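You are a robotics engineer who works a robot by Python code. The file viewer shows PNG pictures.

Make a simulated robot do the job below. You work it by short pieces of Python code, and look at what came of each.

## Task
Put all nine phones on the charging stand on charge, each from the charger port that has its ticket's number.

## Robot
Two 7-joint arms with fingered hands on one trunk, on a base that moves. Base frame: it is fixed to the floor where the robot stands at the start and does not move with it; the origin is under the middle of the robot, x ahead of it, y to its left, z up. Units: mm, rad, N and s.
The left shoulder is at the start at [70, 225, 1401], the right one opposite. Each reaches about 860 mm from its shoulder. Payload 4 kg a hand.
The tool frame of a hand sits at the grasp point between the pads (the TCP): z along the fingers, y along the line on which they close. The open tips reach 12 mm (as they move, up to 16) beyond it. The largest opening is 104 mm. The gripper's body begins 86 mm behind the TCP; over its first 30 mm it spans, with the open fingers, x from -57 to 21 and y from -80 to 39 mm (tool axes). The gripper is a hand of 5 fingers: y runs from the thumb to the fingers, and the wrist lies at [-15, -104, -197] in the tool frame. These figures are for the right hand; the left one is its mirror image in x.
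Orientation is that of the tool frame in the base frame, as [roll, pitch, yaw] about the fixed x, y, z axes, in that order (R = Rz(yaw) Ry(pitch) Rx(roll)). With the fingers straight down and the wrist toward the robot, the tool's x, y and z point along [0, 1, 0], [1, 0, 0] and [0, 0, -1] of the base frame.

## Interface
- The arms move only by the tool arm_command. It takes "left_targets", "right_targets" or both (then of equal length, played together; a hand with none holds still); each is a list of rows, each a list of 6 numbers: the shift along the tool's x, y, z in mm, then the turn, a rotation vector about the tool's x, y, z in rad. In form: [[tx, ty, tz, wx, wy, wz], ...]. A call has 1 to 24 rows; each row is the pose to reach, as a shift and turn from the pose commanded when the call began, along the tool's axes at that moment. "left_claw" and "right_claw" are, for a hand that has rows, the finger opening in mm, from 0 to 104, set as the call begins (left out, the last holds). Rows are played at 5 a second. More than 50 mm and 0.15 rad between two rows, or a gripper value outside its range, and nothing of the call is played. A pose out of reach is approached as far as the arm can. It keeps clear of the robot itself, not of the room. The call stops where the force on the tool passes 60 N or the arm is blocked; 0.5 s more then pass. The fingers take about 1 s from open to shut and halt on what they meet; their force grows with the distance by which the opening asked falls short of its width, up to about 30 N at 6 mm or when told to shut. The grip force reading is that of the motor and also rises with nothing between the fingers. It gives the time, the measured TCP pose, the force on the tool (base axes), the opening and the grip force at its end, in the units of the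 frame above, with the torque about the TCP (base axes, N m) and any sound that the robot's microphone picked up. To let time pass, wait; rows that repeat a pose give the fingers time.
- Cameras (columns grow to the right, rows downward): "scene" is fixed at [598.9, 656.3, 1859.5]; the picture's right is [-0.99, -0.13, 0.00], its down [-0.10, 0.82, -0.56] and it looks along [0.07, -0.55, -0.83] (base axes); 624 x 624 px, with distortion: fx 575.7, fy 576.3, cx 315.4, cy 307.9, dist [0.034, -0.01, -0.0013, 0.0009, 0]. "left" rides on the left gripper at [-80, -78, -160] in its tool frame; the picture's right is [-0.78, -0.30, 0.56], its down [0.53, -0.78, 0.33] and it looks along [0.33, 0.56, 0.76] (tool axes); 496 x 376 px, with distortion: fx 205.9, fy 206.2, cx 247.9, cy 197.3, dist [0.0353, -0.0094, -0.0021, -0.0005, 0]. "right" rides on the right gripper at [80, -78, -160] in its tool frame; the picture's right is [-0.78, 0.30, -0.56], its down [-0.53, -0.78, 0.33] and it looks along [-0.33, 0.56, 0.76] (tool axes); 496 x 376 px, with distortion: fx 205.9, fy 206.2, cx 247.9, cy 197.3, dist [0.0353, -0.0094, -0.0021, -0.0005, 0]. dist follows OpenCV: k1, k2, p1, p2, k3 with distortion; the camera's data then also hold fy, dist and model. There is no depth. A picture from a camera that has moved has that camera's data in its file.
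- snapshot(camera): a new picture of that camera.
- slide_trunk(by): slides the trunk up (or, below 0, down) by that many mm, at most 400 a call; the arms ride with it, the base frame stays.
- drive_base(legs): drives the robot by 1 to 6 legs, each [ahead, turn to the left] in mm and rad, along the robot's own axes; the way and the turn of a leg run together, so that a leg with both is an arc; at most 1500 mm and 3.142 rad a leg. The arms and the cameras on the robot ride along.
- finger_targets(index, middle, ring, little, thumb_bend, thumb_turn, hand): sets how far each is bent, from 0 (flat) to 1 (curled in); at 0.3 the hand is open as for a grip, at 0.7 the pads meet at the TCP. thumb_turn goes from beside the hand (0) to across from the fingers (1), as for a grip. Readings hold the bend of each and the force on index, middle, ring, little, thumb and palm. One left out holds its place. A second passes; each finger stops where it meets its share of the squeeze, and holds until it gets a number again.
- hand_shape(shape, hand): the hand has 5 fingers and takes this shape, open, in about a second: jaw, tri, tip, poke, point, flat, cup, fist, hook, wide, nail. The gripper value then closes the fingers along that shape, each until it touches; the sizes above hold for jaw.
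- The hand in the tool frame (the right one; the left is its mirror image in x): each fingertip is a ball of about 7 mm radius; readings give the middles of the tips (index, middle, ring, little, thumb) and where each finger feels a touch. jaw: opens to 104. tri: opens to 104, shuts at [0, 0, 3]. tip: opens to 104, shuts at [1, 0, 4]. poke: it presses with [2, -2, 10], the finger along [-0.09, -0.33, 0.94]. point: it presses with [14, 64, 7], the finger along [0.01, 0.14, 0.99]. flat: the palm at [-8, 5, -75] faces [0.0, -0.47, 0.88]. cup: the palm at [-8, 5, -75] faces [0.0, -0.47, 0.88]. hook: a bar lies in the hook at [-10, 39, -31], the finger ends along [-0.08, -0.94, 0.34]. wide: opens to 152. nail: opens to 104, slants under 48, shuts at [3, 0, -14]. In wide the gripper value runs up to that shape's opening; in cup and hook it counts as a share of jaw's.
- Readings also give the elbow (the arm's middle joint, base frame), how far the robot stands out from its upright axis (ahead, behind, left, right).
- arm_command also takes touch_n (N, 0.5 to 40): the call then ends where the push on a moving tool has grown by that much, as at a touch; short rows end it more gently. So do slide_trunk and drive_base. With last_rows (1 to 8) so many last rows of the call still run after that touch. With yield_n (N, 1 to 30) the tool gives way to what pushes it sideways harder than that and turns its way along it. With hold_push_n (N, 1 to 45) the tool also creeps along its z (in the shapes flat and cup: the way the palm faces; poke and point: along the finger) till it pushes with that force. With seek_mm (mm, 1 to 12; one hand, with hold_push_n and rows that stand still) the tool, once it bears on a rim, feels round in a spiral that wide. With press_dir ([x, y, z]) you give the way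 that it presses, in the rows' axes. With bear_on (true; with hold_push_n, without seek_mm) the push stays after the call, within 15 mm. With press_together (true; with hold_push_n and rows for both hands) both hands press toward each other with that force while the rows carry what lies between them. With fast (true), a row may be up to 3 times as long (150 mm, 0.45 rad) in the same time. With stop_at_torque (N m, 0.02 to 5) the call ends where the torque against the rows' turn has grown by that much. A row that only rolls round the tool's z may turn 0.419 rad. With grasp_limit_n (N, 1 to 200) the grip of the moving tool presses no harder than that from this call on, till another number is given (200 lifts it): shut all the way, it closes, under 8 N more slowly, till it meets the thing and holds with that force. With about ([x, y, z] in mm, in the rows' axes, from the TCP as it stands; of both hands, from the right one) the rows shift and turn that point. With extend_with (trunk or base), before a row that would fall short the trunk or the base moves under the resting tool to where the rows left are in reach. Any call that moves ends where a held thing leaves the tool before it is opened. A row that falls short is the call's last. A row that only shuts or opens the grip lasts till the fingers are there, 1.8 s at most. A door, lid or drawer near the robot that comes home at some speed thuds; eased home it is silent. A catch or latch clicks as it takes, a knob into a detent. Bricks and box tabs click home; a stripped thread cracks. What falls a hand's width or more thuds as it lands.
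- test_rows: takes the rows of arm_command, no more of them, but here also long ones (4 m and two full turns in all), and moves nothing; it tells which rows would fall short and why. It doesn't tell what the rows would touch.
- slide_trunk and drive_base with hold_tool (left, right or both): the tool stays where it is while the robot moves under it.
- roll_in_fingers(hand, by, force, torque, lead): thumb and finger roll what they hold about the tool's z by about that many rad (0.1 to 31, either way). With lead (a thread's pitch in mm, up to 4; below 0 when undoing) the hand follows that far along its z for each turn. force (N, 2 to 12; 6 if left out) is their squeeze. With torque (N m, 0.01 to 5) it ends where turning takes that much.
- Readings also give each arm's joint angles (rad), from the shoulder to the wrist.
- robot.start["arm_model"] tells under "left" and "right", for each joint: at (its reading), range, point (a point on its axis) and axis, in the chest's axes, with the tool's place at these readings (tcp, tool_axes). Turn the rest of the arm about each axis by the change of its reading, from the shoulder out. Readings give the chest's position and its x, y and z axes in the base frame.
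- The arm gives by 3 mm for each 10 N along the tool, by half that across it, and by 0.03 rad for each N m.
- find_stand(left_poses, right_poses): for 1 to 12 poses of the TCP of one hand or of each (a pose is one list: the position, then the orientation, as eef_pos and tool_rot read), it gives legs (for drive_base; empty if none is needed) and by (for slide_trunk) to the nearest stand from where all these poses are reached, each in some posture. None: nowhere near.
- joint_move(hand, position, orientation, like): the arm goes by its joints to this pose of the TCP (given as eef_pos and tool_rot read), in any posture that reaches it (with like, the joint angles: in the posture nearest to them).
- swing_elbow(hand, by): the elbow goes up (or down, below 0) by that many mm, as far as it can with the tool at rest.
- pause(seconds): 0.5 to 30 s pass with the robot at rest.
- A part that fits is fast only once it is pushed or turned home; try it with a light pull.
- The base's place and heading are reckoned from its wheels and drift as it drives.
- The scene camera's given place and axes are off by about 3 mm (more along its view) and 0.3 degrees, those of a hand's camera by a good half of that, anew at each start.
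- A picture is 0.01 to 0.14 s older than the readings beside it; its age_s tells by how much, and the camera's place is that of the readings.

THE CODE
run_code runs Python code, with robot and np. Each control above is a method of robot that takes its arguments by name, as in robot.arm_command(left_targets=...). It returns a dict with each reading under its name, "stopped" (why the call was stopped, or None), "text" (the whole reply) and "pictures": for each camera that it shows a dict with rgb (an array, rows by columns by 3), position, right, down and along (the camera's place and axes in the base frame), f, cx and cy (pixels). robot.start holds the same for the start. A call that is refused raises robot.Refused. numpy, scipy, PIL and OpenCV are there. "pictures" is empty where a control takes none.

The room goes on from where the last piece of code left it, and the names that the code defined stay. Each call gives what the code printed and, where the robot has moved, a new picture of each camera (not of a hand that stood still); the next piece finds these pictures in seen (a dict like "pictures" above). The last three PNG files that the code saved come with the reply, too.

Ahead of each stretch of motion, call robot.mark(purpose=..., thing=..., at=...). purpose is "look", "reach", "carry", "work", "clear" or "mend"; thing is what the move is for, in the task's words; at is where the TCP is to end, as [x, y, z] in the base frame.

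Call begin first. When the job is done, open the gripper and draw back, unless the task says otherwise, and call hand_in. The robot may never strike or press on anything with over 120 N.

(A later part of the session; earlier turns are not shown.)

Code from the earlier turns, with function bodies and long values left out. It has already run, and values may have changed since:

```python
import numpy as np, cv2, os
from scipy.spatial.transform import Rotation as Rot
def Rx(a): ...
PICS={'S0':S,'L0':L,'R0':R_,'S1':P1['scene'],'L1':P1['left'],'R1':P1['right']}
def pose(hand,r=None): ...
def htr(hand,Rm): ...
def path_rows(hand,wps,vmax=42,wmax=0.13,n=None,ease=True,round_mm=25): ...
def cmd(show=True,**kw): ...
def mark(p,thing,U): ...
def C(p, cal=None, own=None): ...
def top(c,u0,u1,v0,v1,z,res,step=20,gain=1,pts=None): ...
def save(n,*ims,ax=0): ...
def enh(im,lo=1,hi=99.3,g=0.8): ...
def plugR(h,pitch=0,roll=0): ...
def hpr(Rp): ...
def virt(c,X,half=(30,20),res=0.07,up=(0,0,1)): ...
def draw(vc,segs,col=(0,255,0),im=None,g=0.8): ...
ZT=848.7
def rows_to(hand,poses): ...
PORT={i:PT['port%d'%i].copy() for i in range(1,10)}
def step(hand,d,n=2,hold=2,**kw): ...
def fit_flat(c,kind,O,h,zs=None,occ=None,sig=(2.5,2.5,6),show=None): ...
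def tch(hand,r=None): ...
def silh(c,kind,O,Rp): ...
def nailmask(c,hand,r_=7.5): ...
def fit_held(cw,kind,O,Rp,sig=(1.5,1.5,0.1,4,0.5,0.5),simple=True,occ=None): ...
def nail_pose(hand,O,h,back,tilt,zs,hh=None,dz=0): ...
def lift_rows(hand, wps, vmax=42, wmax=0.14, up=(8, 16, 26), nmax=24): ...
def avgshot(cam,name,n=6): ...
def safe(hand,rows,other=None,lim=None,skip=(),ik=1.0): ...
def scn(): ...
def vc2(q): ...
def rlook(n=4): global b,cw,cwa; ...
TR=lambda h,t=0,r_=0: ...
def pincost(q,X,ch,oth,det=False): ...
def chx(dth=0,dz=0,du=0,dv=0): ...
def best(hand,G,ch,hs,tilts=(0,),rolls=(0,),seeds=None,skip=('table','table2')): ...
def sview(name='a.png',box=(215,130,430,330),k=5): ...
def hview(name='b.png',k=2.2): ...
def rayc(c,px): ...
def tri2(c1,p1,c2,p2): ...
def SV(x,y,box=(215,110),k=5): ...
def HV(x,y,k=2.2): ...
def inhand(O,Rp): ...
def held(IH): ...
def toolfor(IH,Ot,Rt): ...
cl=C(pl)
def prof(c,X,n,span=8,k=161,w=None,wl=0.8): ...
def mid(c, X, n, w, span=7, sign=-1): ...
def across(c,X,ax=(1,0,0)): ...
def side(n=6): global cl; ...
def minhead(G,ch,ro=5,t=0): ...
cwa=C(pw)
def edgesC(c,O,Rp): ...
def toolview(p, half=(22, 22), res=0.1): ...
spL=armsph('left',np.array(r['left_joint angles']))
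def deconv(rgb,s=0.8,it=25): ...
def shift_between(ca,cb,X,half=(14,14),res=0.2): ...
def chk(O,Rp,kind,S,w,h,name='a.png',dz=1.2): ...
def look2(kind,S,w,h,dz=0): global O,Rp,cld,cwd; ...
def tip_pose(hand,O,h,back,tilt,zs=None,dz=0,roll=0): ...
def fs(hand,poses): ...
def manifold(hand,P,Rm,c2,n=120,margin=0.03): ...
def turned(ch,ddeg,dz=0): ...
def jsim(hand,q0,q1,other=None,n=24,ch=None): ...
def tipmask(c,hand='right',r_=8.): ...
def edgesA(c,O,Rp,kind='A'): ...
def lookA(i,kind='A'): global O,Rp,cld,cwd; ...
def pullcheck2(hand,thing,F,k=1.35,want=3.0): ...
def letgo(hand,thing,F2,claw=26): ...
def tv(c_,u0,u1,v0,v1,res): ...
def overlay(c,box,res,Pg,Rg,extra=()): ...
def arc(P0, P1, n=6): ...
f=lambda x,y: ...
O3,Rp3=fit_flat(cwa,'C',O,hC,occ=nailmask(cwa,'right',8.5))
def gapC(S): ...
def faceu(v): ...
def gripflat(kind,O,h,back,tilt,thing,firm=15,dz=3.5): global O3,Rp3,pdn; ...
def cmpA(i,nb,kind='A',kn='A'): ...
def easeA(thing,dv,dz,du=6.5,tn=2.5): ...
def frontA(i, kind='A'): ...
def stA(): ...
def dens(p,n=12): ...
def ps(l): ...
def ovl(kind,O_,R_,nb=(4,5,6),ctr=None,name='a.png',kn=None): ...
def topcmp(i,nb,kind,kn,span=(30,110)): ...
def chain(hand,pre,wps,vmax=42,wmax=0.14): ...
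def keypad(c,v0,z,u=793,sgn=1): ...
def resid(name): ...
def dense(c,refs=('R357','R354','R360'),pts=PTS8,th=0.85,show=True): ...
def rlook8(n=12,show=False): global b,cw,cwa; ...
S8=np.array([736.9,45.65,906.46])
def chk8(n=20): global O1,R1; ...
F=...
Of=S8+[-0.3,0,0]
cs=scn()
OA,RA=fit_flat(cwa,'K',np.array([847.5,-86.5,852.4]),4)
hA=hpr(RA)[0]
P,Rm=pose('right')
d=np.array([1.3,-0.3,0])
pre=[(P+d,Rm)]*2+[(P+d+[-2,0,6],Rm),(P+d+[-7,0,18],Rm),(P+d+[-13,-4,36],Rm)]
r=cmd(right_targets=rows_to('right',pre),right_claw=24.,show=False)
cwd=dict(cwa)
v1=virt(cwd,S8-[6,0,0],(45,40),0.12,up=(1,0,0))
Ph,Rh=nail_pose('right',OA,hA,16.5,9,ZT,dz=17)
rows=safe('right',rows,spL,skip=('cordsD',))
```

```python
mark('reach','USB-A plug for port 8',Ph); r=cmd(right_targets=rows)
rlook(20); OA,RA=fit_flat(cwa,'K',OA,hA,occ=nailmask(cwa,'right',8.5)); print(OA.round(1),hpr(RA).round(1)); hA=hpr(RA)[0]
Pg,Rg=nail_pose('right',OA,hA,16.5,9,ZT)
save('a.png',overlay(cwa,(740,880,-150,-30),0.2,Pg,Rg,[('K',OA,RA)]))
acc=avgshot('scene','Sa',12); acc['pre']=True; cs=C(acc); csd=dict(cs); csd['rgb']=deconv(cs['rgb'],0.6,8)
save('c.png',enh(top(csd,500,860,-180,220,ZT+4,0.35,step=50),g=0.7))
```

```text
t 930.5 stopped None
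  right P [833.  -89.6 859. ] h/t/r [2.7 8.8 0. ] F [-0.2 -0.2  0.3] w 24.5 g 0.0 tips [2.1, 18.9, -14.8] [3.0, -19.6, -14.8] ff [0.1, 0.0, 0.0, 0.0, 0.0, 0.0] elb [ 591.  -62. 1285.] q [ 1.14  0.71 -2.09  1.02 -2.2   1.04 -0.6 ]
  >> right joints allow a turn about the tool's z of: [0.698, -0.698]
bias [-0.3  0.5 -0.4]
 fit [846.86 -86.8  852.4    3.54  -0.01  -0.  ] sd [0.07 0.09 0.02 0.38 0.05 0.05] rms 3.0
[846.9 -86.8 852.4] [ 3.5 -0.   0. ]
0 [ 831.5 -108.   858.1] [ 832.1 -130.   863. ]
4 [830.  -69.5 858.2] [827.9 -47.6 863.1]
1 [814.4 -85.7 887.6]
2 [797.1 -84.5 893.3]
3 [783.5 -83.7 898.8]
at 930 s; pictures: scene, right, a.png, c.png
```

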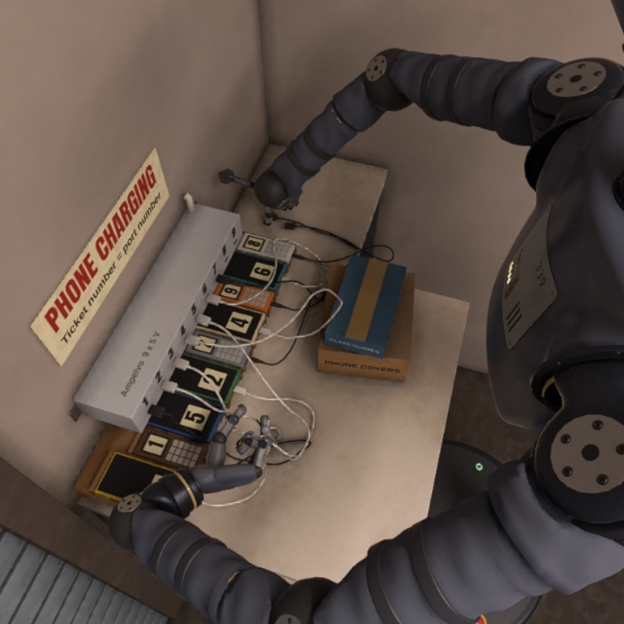

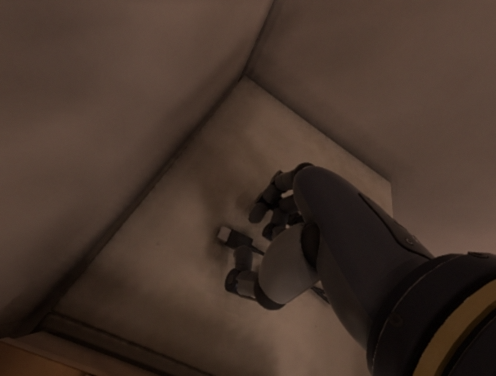

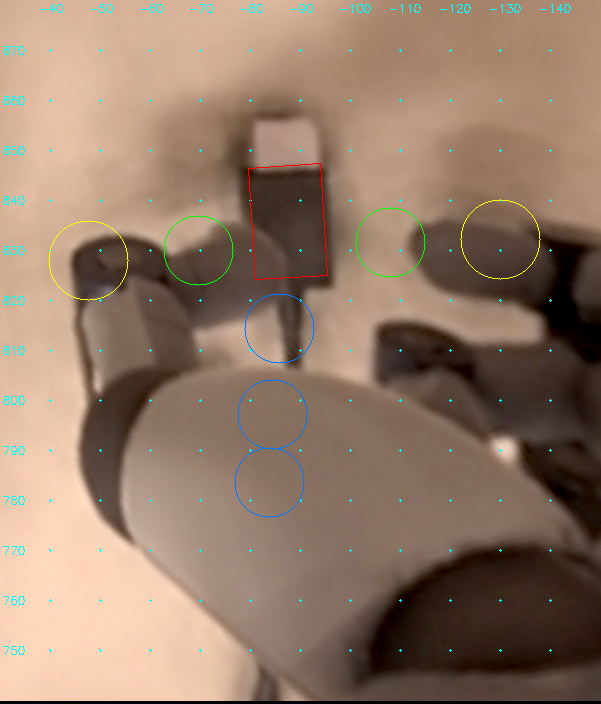

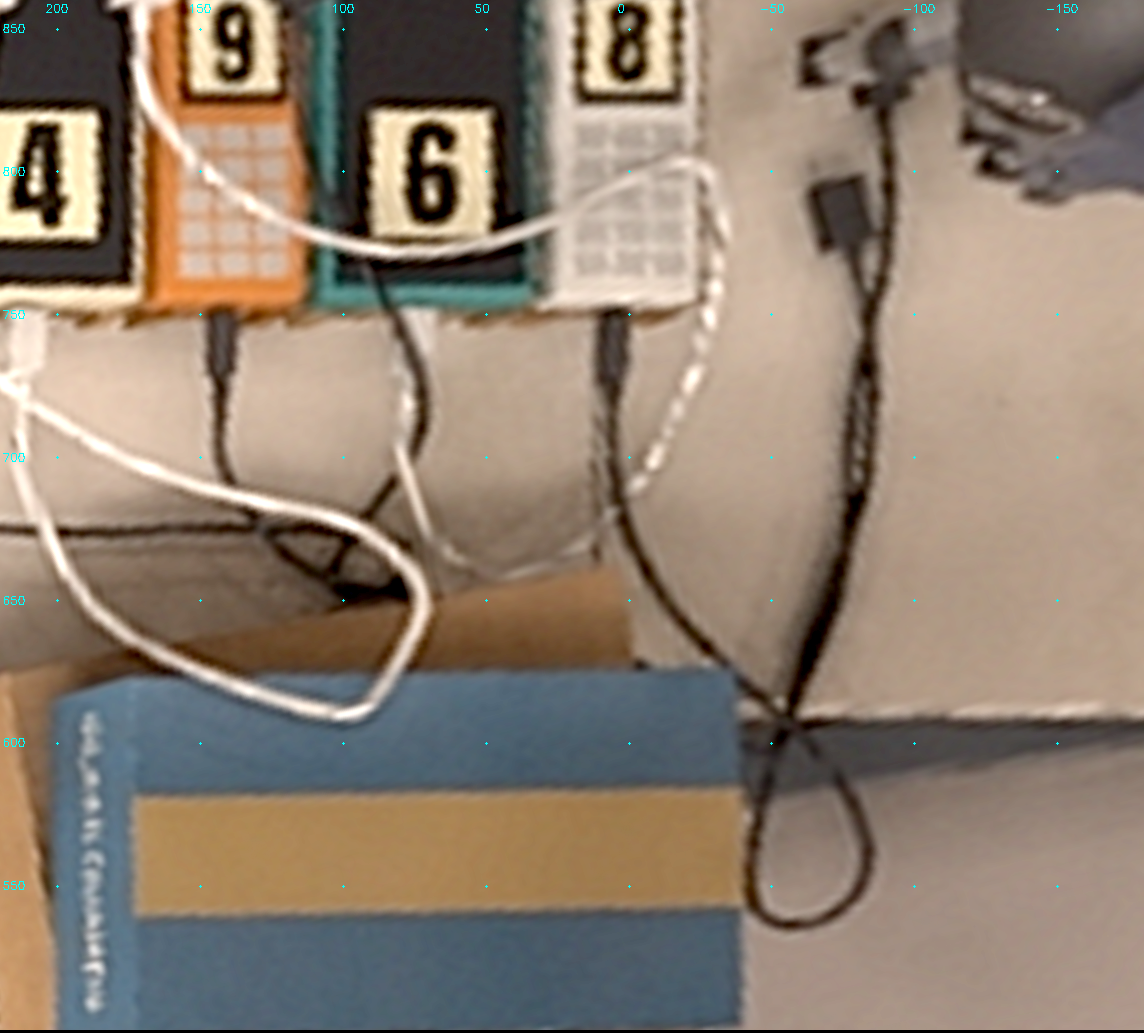

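```python
gripflat('K',OA+[-0.5,0,0],hA,17,9,'USB-A plug for port 8',firm=16)
print(O3.round(1),hpr(Rp3).round(1)); IH=inhand(O3,Rp3); print(IH[0].round(1),Rot.from_matrix(IH[1]).as_euler('xyz',degrees=True).round(1))
```

```text
down [830.3 -89.  843.3] Fz [-0.06, -0.11, 0.76] ff [1.2, 0.0, 0.0, 0.1, 1.6, 0.0] touch {0: [0.8, 18.9, -6.7], 4: [-2.1, -21.6, -7.9]} z [np.float64(850.1), np.float64(850.7)]
 shut [830.4 -89.2 842.6] w 12.2 ff [7.0, 0.0, 0.0, 0.0, 4.8, 0.0] tips [3.0, 12.8, -14.4] [2.4, -13.6, -15.7] touch {0: [2.5, 9.0, -10.7], 4: [1.8, -7.9, -15.5]}
 firm [830.3 -89.1 842.8] 10.2 [16.3, 0.0, 0.0, 0.0, 16.9, 0.1] {0: [7.6, 8.1, -10.0], 4: [5.7, -9.3, -10.6]} [7.6, 10.4, -12.9] [2.4, -13.8, -15.3]
bias [1.  0.2 0. ]
 fit [847.23 -85.29 852.4    4.43   0.02   0.01] sd [0.06 0.09 0.02 0.46 0.05 0.05] rms 3.3
[847.2 -85.3 852.4] [ 4.4 -0.   0. ]
[19.5 -3.1 -6.7] [-179.6   -9.    -1.4]
at 935 s; pictures: scene, right, b.png
```

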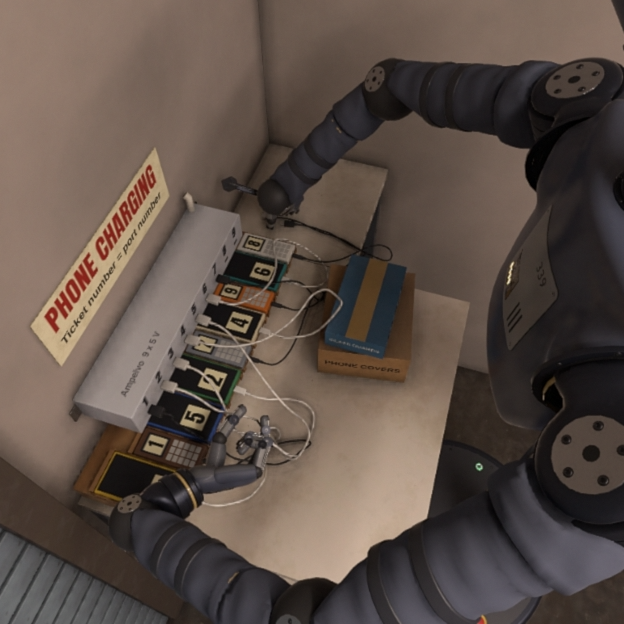

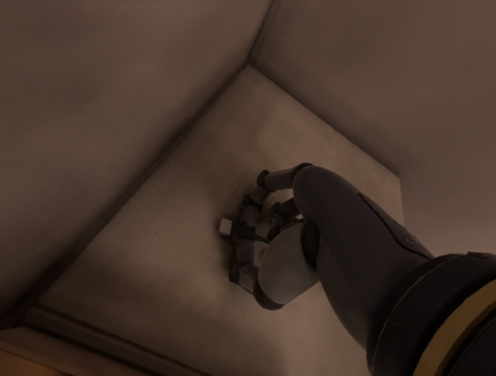

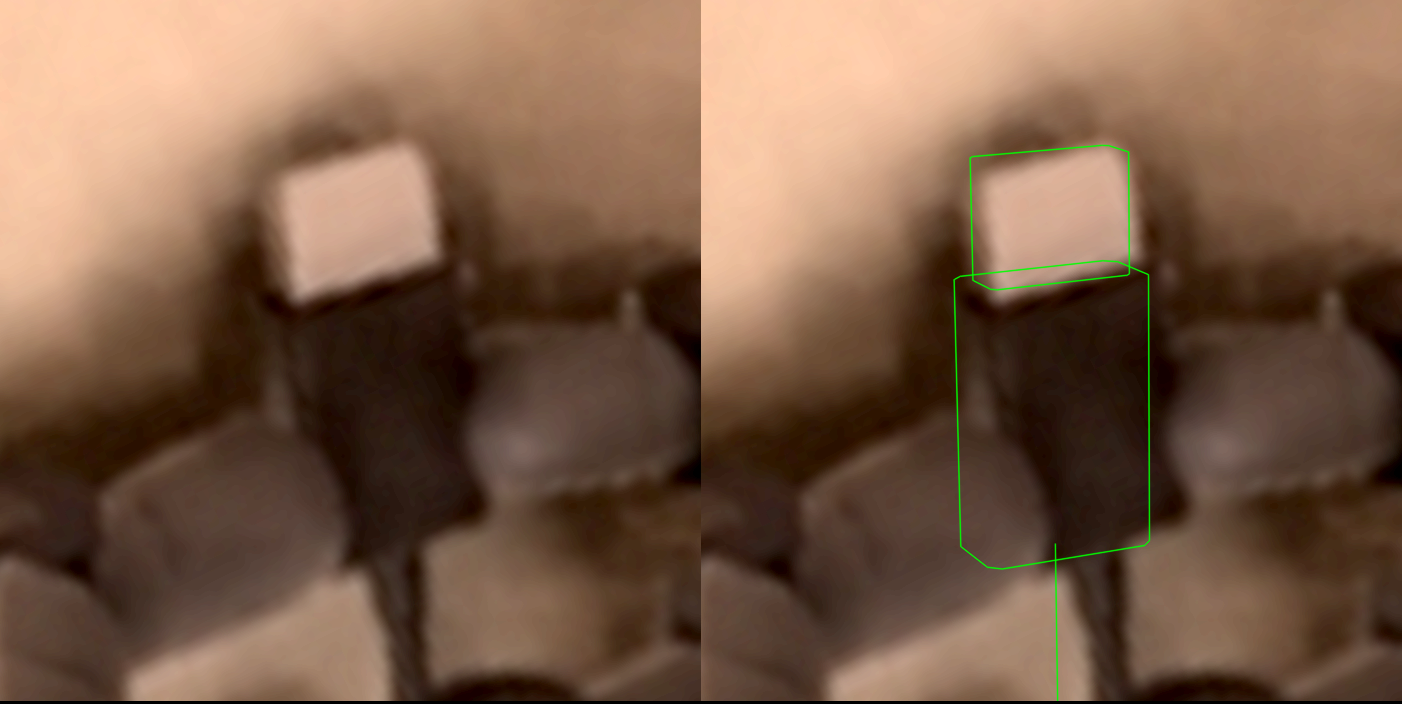

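```python
IH=(np.array([18.4,-1.0,-6.8]),TR(0,9,0).T@plugR(0,1.0,0))
Pt,Rt=toolfor(IH,PORT[8]+[-9.8-14,0.5,0],plugR(0)); Rt=Rx(-1)@Rt; print(Pt.round(1),htr('right',Rt).round(1))
wps=[((815,-80,925),TR(3,9,0)),((785,-30,1000),TR(2,9,0)),((772,70,1025),TR(0,9,0)),(Pt+[-6,-26,20],Rt),(Pt,Rt)]
rows=lift_rows('right',wps,vmax=32,wmax=0.14); print(len(rows))
rows=safe('right',rows,spL,skip=('cordsD',))
print(robot.test_rows(right_targets=rows)['text'])
```

```text
[787.4 160.6 985. ] [-0.  8. -1.]
16
right 16 rows; q [ 1.36  0.45 -1.97  1.48 -2.05  1.67 -0.22] {'table2': (6.9, 0), 'stand': (34.3, 2), 'charger': (25.2, 15), 'wall': (23.8, 1), 'ikerr': (-0.3, 15)}
every row is in reach
right fingertips at the last pose, as now bent (base frame): [[805.0, -3.0, 998.0], [785.0, 16.0, 1040.0], [769.0, 22.0, 1045.0], [757.0, 25.0, 1048.0], [805.0, 24.0, 999.0]]
at 935 s; pictures: scene
```

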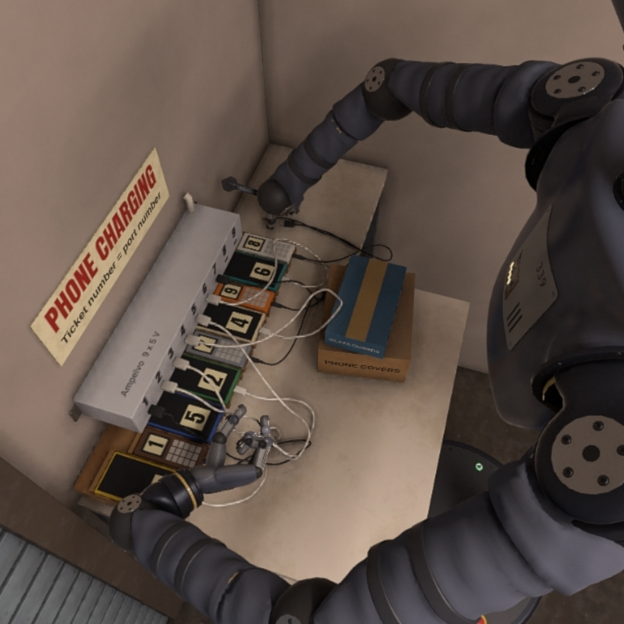

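```python
wps=[((815,-80,925),TR(3,9,0)),((790,-35,985),TR(2,9,0)),((778,10,1008),TR(1,9,0))]
rows=safe('right',lift_rows('right',wps,vmax=32,wmax=0.14),spL,skip=('cordsD',))
mark('carry','USB-A plug for port 8',Pt); r=cmd(right_targets=rows); print(tch('right'))
def sc2(box=(500,900,-200,220),res=0.35,n=10,name='c.png'):
    global cs,csd
    acc=avgshot('scene','Sa',n); acc['pre']=True; cs=C(acc); csd=dict(cs); csd['rgb']=deconv(cs['rgb'],0.6,8)
    save(name,enh(top(csd,*box,ZT+4,res,step=50),g=0.7))
sc2(); side(20); cld=dict(cl); cld['rgb']=deconv(cl['rgb'],0.7,10)
save('a.png',draw(virt(cld,np.array([700,0,950.]),(170,110),0.28),[]))
```

```text
right 11 rows; q [ 1.45  0.87 -2.05  1.72 -2.18  1.54 -0.36] {'table2': (6.9, 0), 'stand': (34.1, 3), 'charger': (31.3, 0), 'wall': (23.8, 1), 'ikerr': (-0.3, 3)}
t 938.1 stopped None
  right P [ 777.3    8.5 1006.4] h/t/r [1.7 8.9 0. ] F [-0.2 -0.1 -0.1] w 10.5 g 7.5 tips [2.7, 11.7, -13.6] [5.2, -14.7, -16.2] ff [7.3, 0.0, 0.0, 0.0, 7.5, 0.1] elb [ 578. -107. 1361.] q [ 1.43  0.89 -2.03  1.73 -2.21  1.55 -0.37]
  >> right joints allow a turn about the tool's z of: [3.84, -1.047]
{0: [3.6, 8.3, -14.0], 4: [4.2, -8.3, -14.3]}
at 938 s; pictures: scene, right, c.png, a.png
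```

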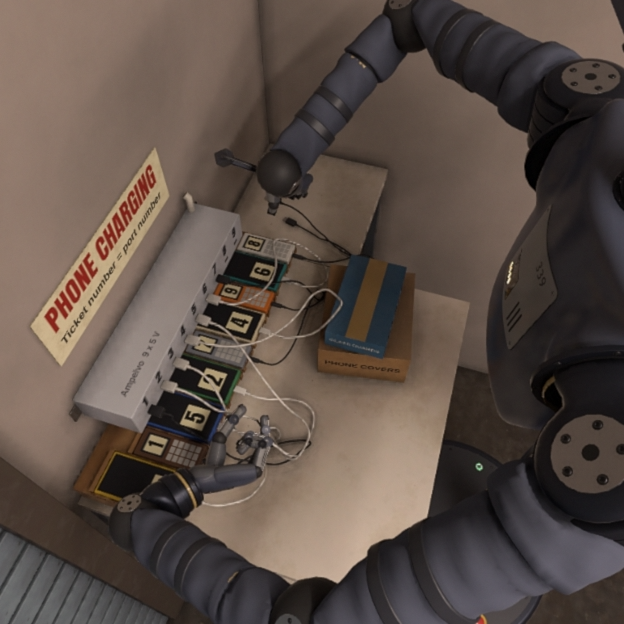

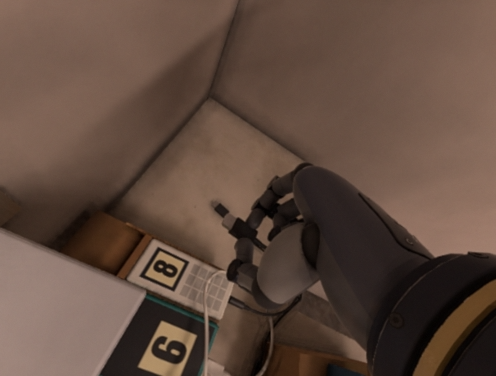

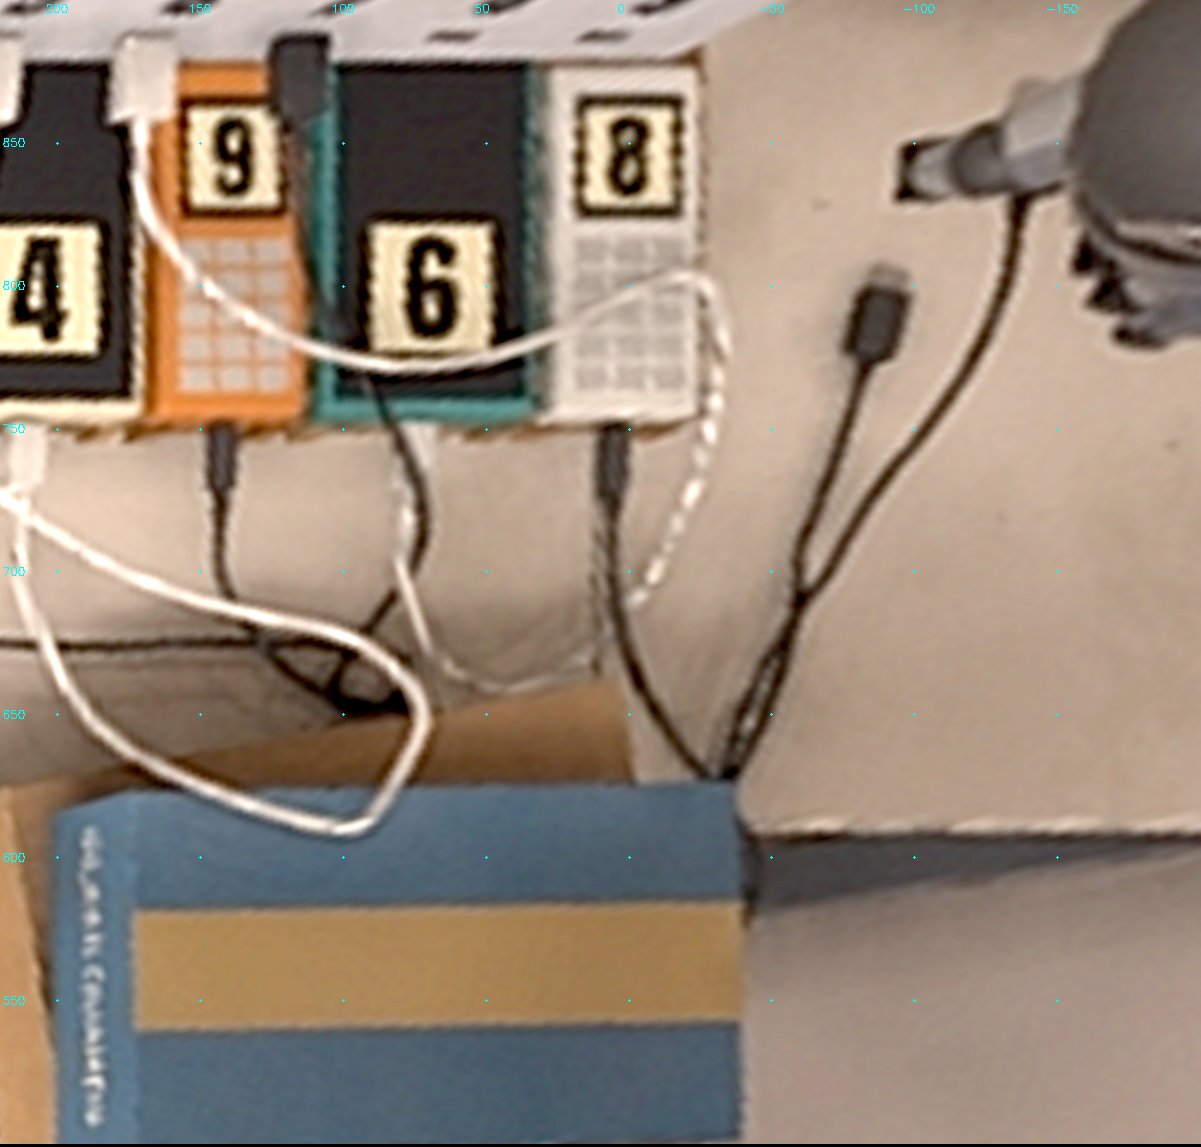

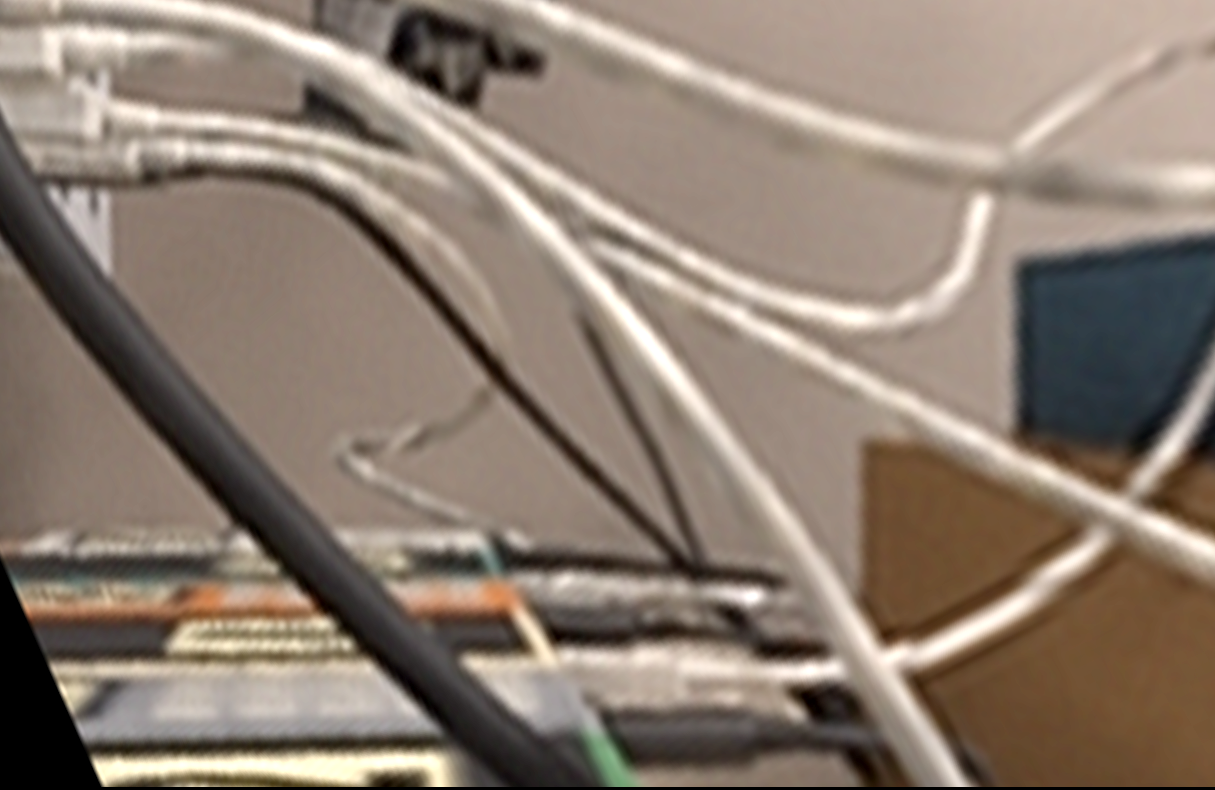

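```python
rlook(30); im=deconv(cwa['rgb'],0.6,8)[270:376,200:400].astype(float); im=np.clip((im/100)**0.6*255,0,255).astype(np.uint8)
save('a.png',cv2.resize(im,None,fx=7,fy=7,interpolation=cv2.INTER_CUBIC))
im=deconv(cs['rgb'],0.6,8)[195:320,270:400]; save('b.png',cv2.resize(enh(im,g=0.7),None,fx=9,fy=9,interpolation=cv2.INTER_CUBIC))
```

```text
R424 own [-0.33 -0.5  -0.1   0.45 -0.44 -0.12] rms px 1.16
bias [ 0.4  0.1 -0.3]
at 938 s; pictures: a.png, b.png
```

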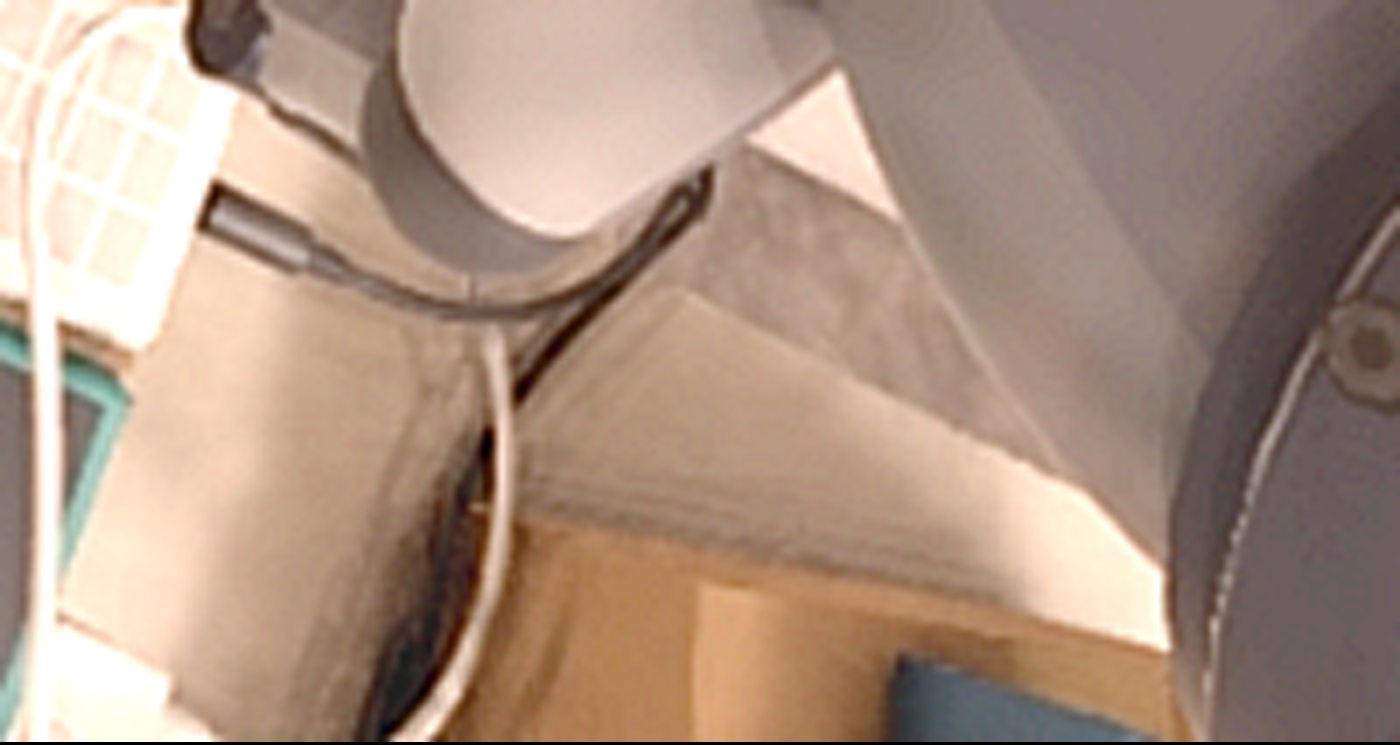

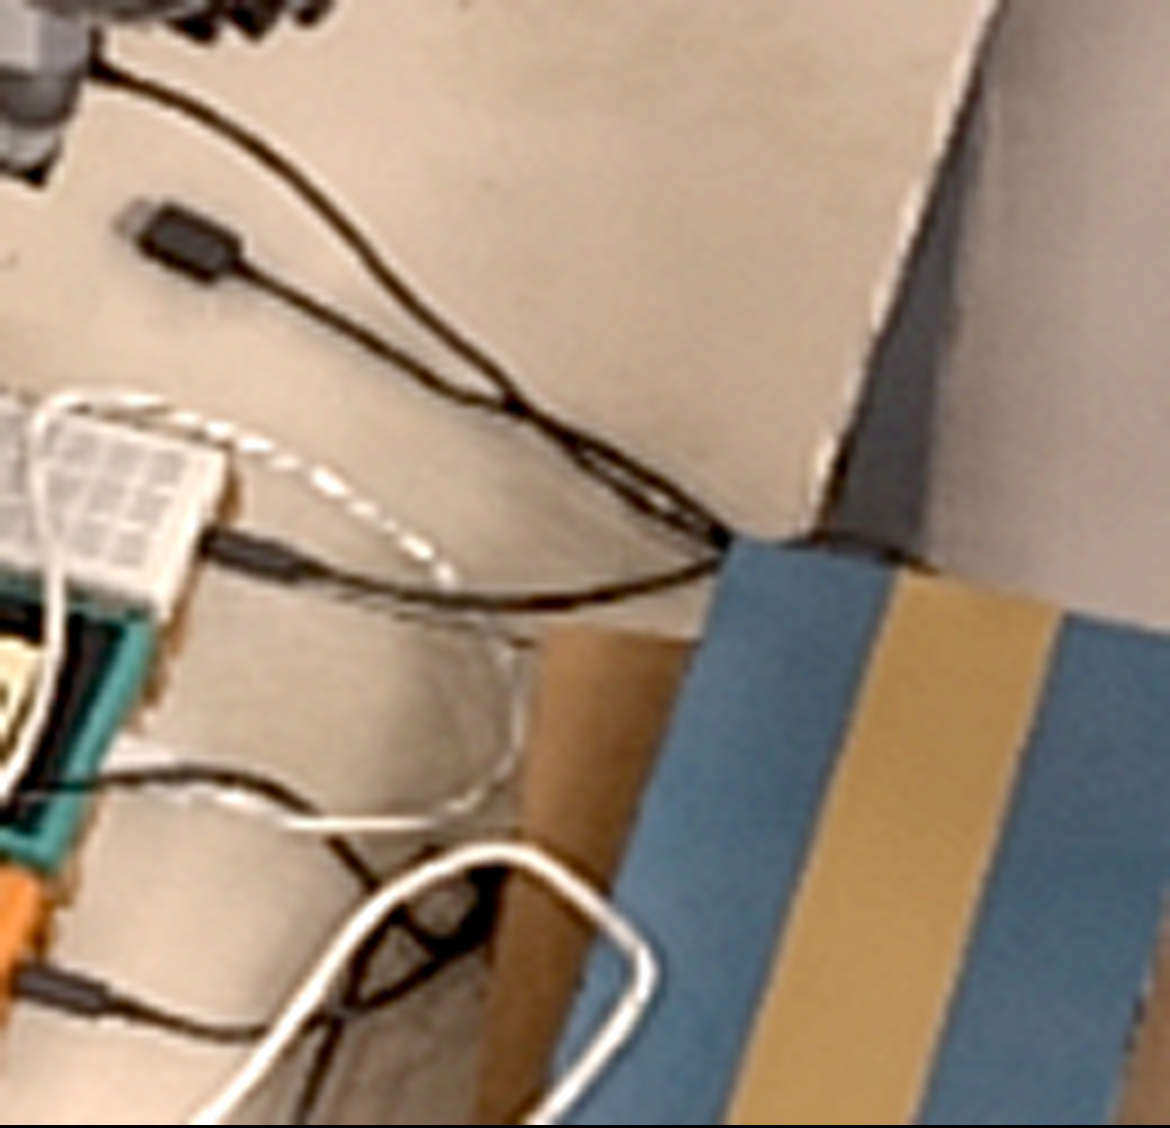

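```python
O1,R1=held(IH); O1,R1=fit_held(cwa,'K',O1,R1,sig=(1.5,1.5,0.1,5,0.5,0.5)); print(O1.round(1),hpr(R1).round(1),inhand(O1,R1)[0].round(1))
cwd=dict(cwa); cwd['rgb']=deconv(cwa['rgb'],0.6,12); v1=virt(cwd,O1-[4,0,0],(22,24),0.07,up=(1,0,0)); save('b.png',np.concatenate([draw(v1,[]),draw(v1,silh(cwa,'K',O1,R1))],1))
rows=safe('right',path_rows('right',[((772,80,1015),TR(0,9,0)),(Pt+[-6,-26,16],Rt),(Pt,Rt)],vmax=30),spL,skip=('cordsD',))
mark('carry','USB-A plug for port 8',Pt); r=cmd(right_targets=rows); print(tch('right'))
sc2()
rlook(20); side(40); O1,R1=held(IH); O1,R1=fit_held(cwa,'K',O1,R1,sig=(1.5,1.5,0.1,5,0.5,0.5)); print(O1.round(1),hpr(R1).round(1))
ovl('K',O1,R1,nb=(5,6,7),kn={7:'K'})
```

```text
fit [ 795.35    9.13 1021.17   -9.36   -4.29   -3.  ] sd [0.07 0.1  0.19 0.45 0.82 1.54] rms 8.8
[ 795.3    9.1 1021.2] [-9.4 -4.3 -3. ] [ 20.5  -0.2 -11.4]
right 7 rows; q [ 1.34  0.46 -1.94  1.49 -2.07  1.69 -0.22] {'charger': (25.1, 6), 'ikerr': (-0.3, 0)}
t 939.9 stopped None
  right P [787.1 161.1 984.4] h/t/r [-0.3  8.1 -0.9] F [ 0.5 -1.1  0.5] w 10.6 g 7.1 tips [2.7, 11.7, -13.6] [4.1, -14.2, -15.5] ff [6.6, 0.0, 0.0, 0.0, 6.5, 0.0] elb [ 640.   20. 1327.] q [ 1.34  0.46 -1.95  1.49 -2.06  1.69 -0.21]
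  >> right joints allow a turn about the tool's z of: [3.665, -1.396]
{0: [3.3, 6.4, -12.3], 4: [3.0, -9.5, -14.5]}
R425 own [-0.03  0.67 -2.39 -0.62  0.34  0.82] rms px 0.30
bias [-0.7 -0.7 -1.5]
 fit [805.63 160.44 995.47   1.29   0.45  -4.75] sd [0.06 0.12 0.17 0.55 0.49 1.63] rms 9.5
[805.6 160.4 995.5] [ 1.3  0.4 -4.8]
at 940 s; pictures: scene, right, b.png, c.png, a.png
```

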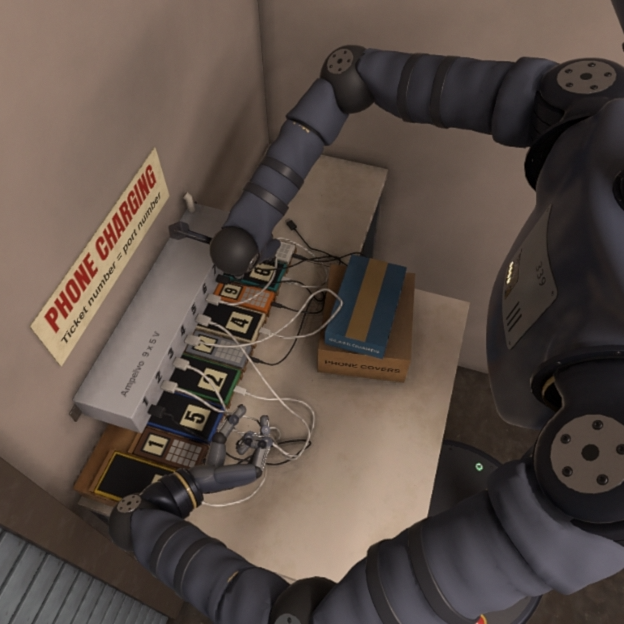

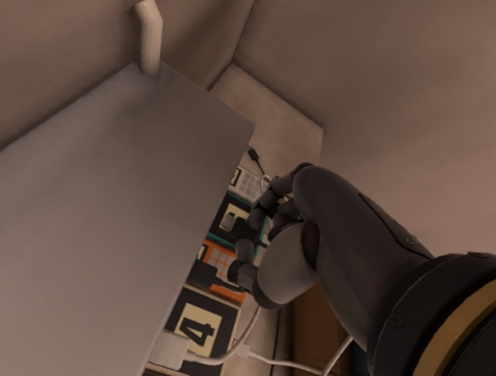

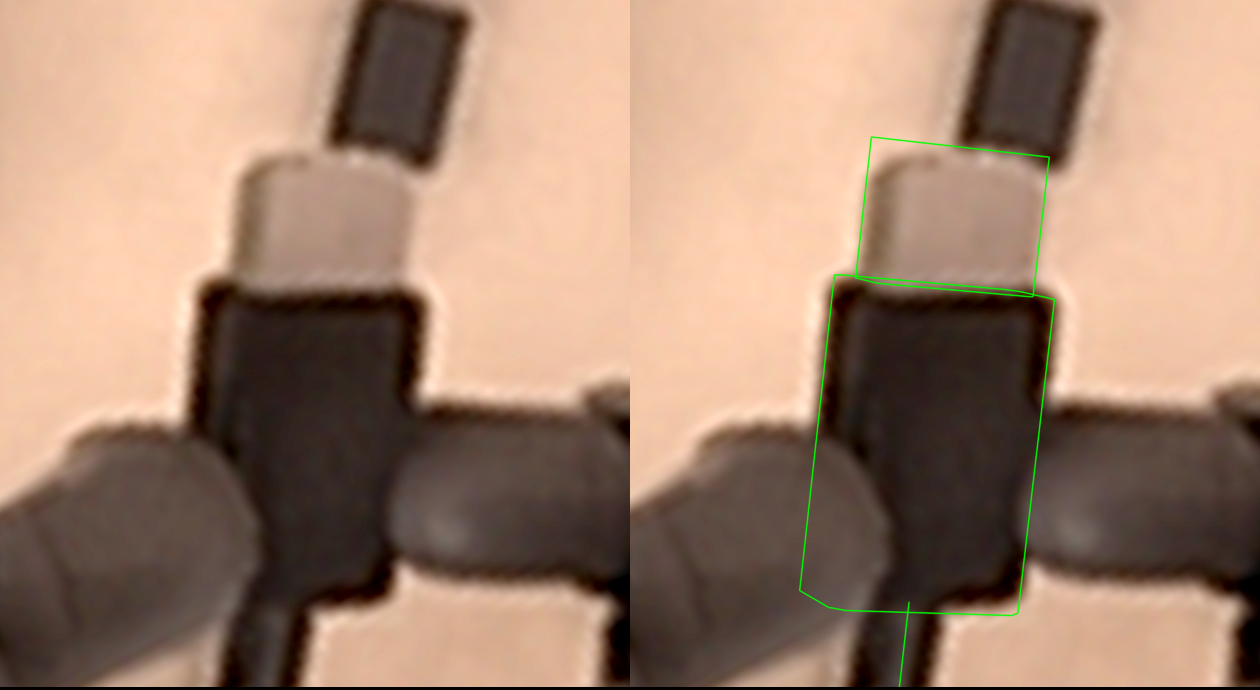

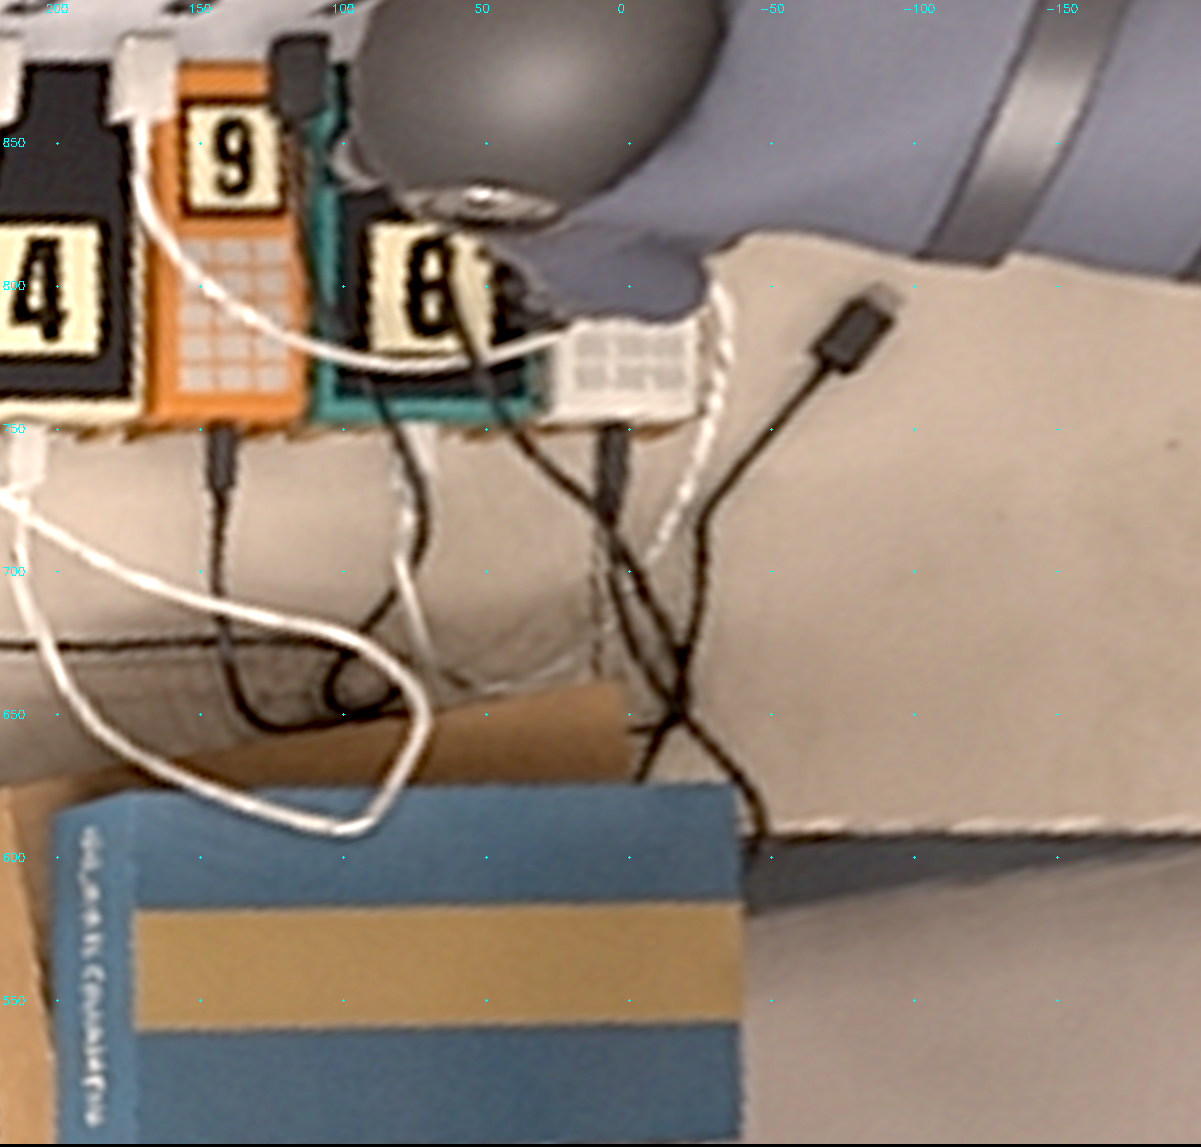

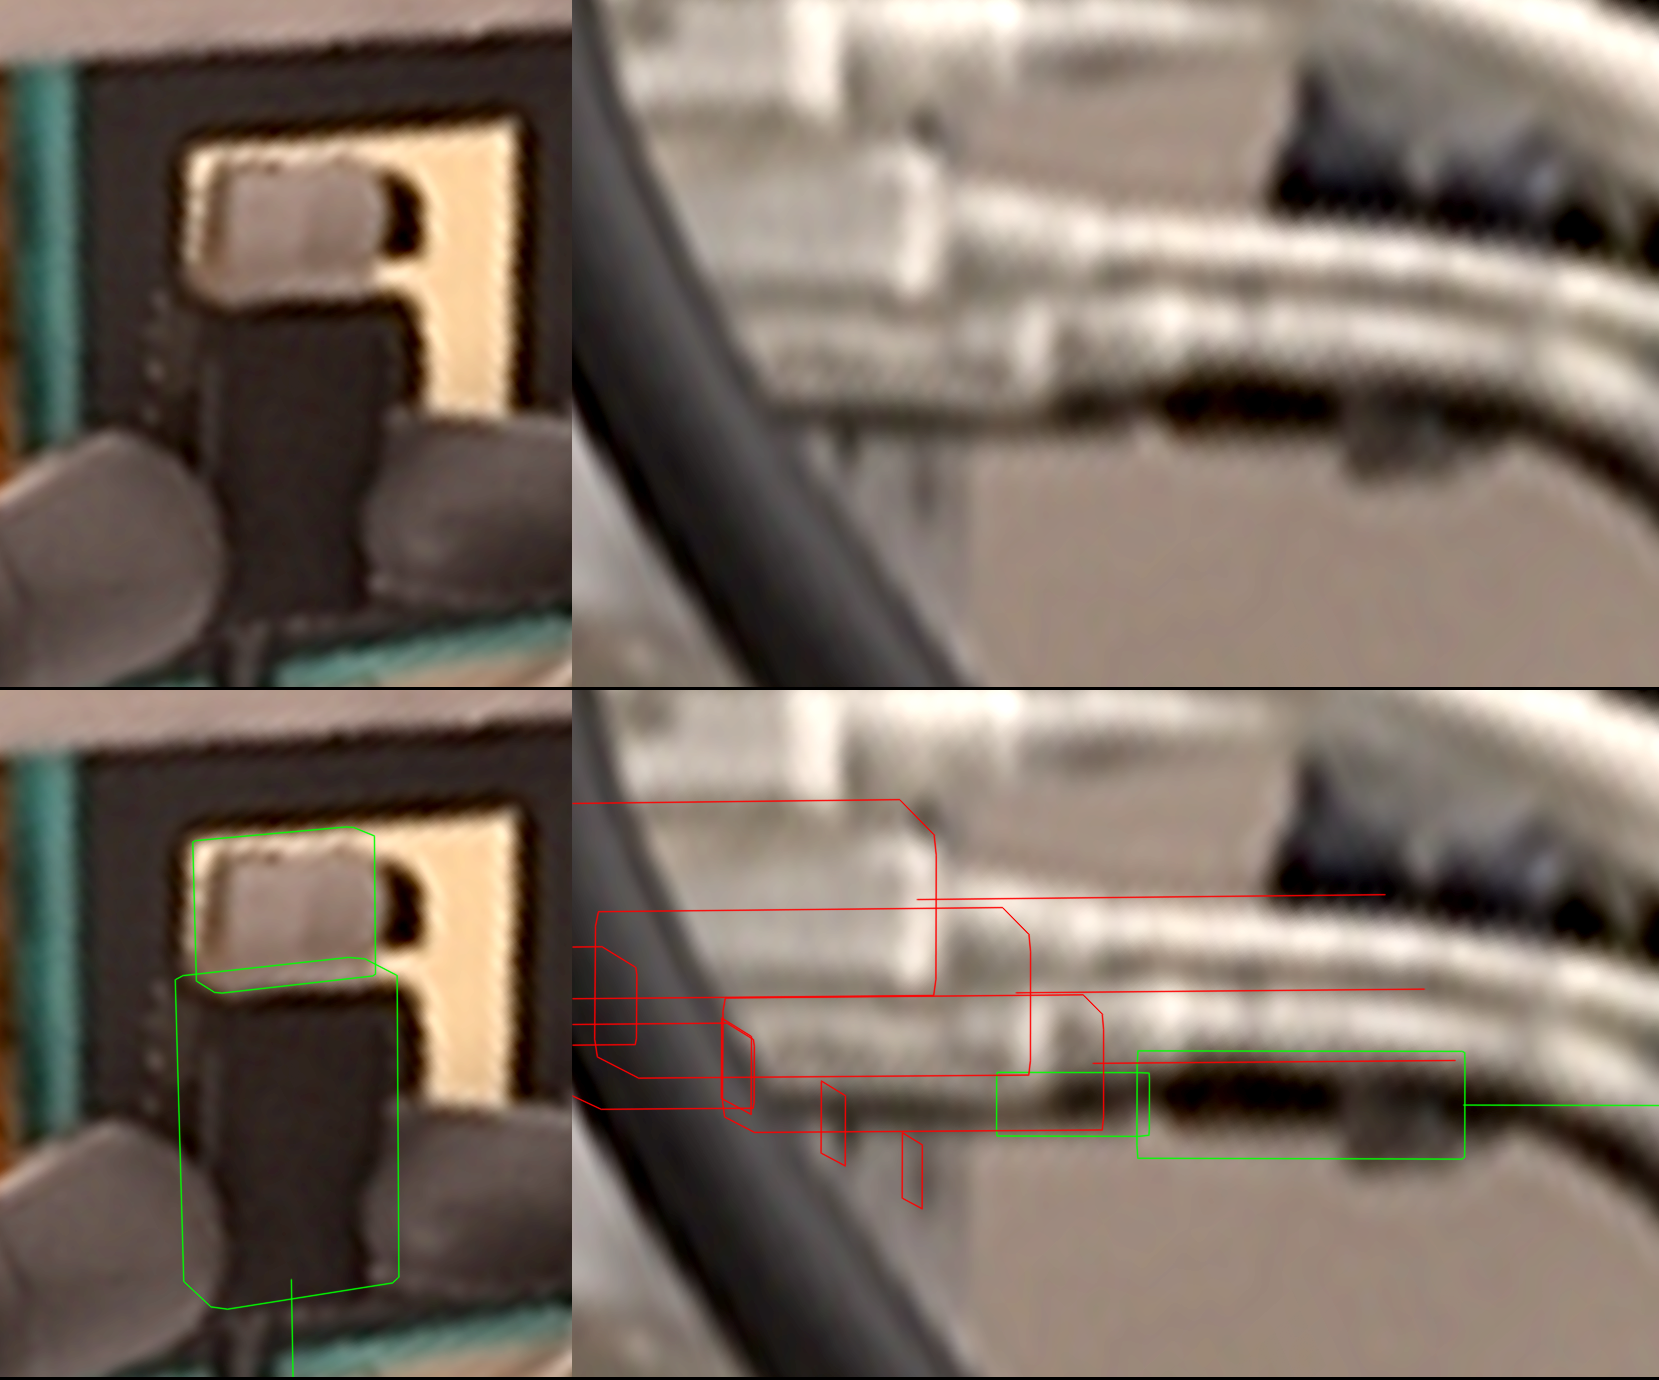

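```python
ims=[]
for nm in ('S379','S381','S383','S386','S388','S391'):
    c=dict(C(PICS[nm])); c['rgb']=deconv(c['rgb'],0.6,5); im=np.ascontiguousarray(enh(top(c,520,900,-260,60,ZT+4,0.62,step=50),g=0.7)); cv2.putText(im,nm,(60,40),0,1,(255,0,0),2); ims.append(im)
save('a.png',np.concatenate(ims[:3],1),np.concatenate(ims[3:],1))
ims=[]
for nm in ('R380','R382','R384','R385','R387','R389'):
    c=dict(C(PICS[nm])); im=np.ascontiguousarray(enh(top(c,520,900,-260,60,ZT+4,0.62,step=50),g=0.7)); cv2.putText(im,nm,(60,40),0,1,(255,0,0),2); ims.append(im)
save('b.png',np.concatenate(ims[:3],1),np.concatenate(ims[3:],1))
```

```text
at 940 s; pictures: a.png, b.png
```

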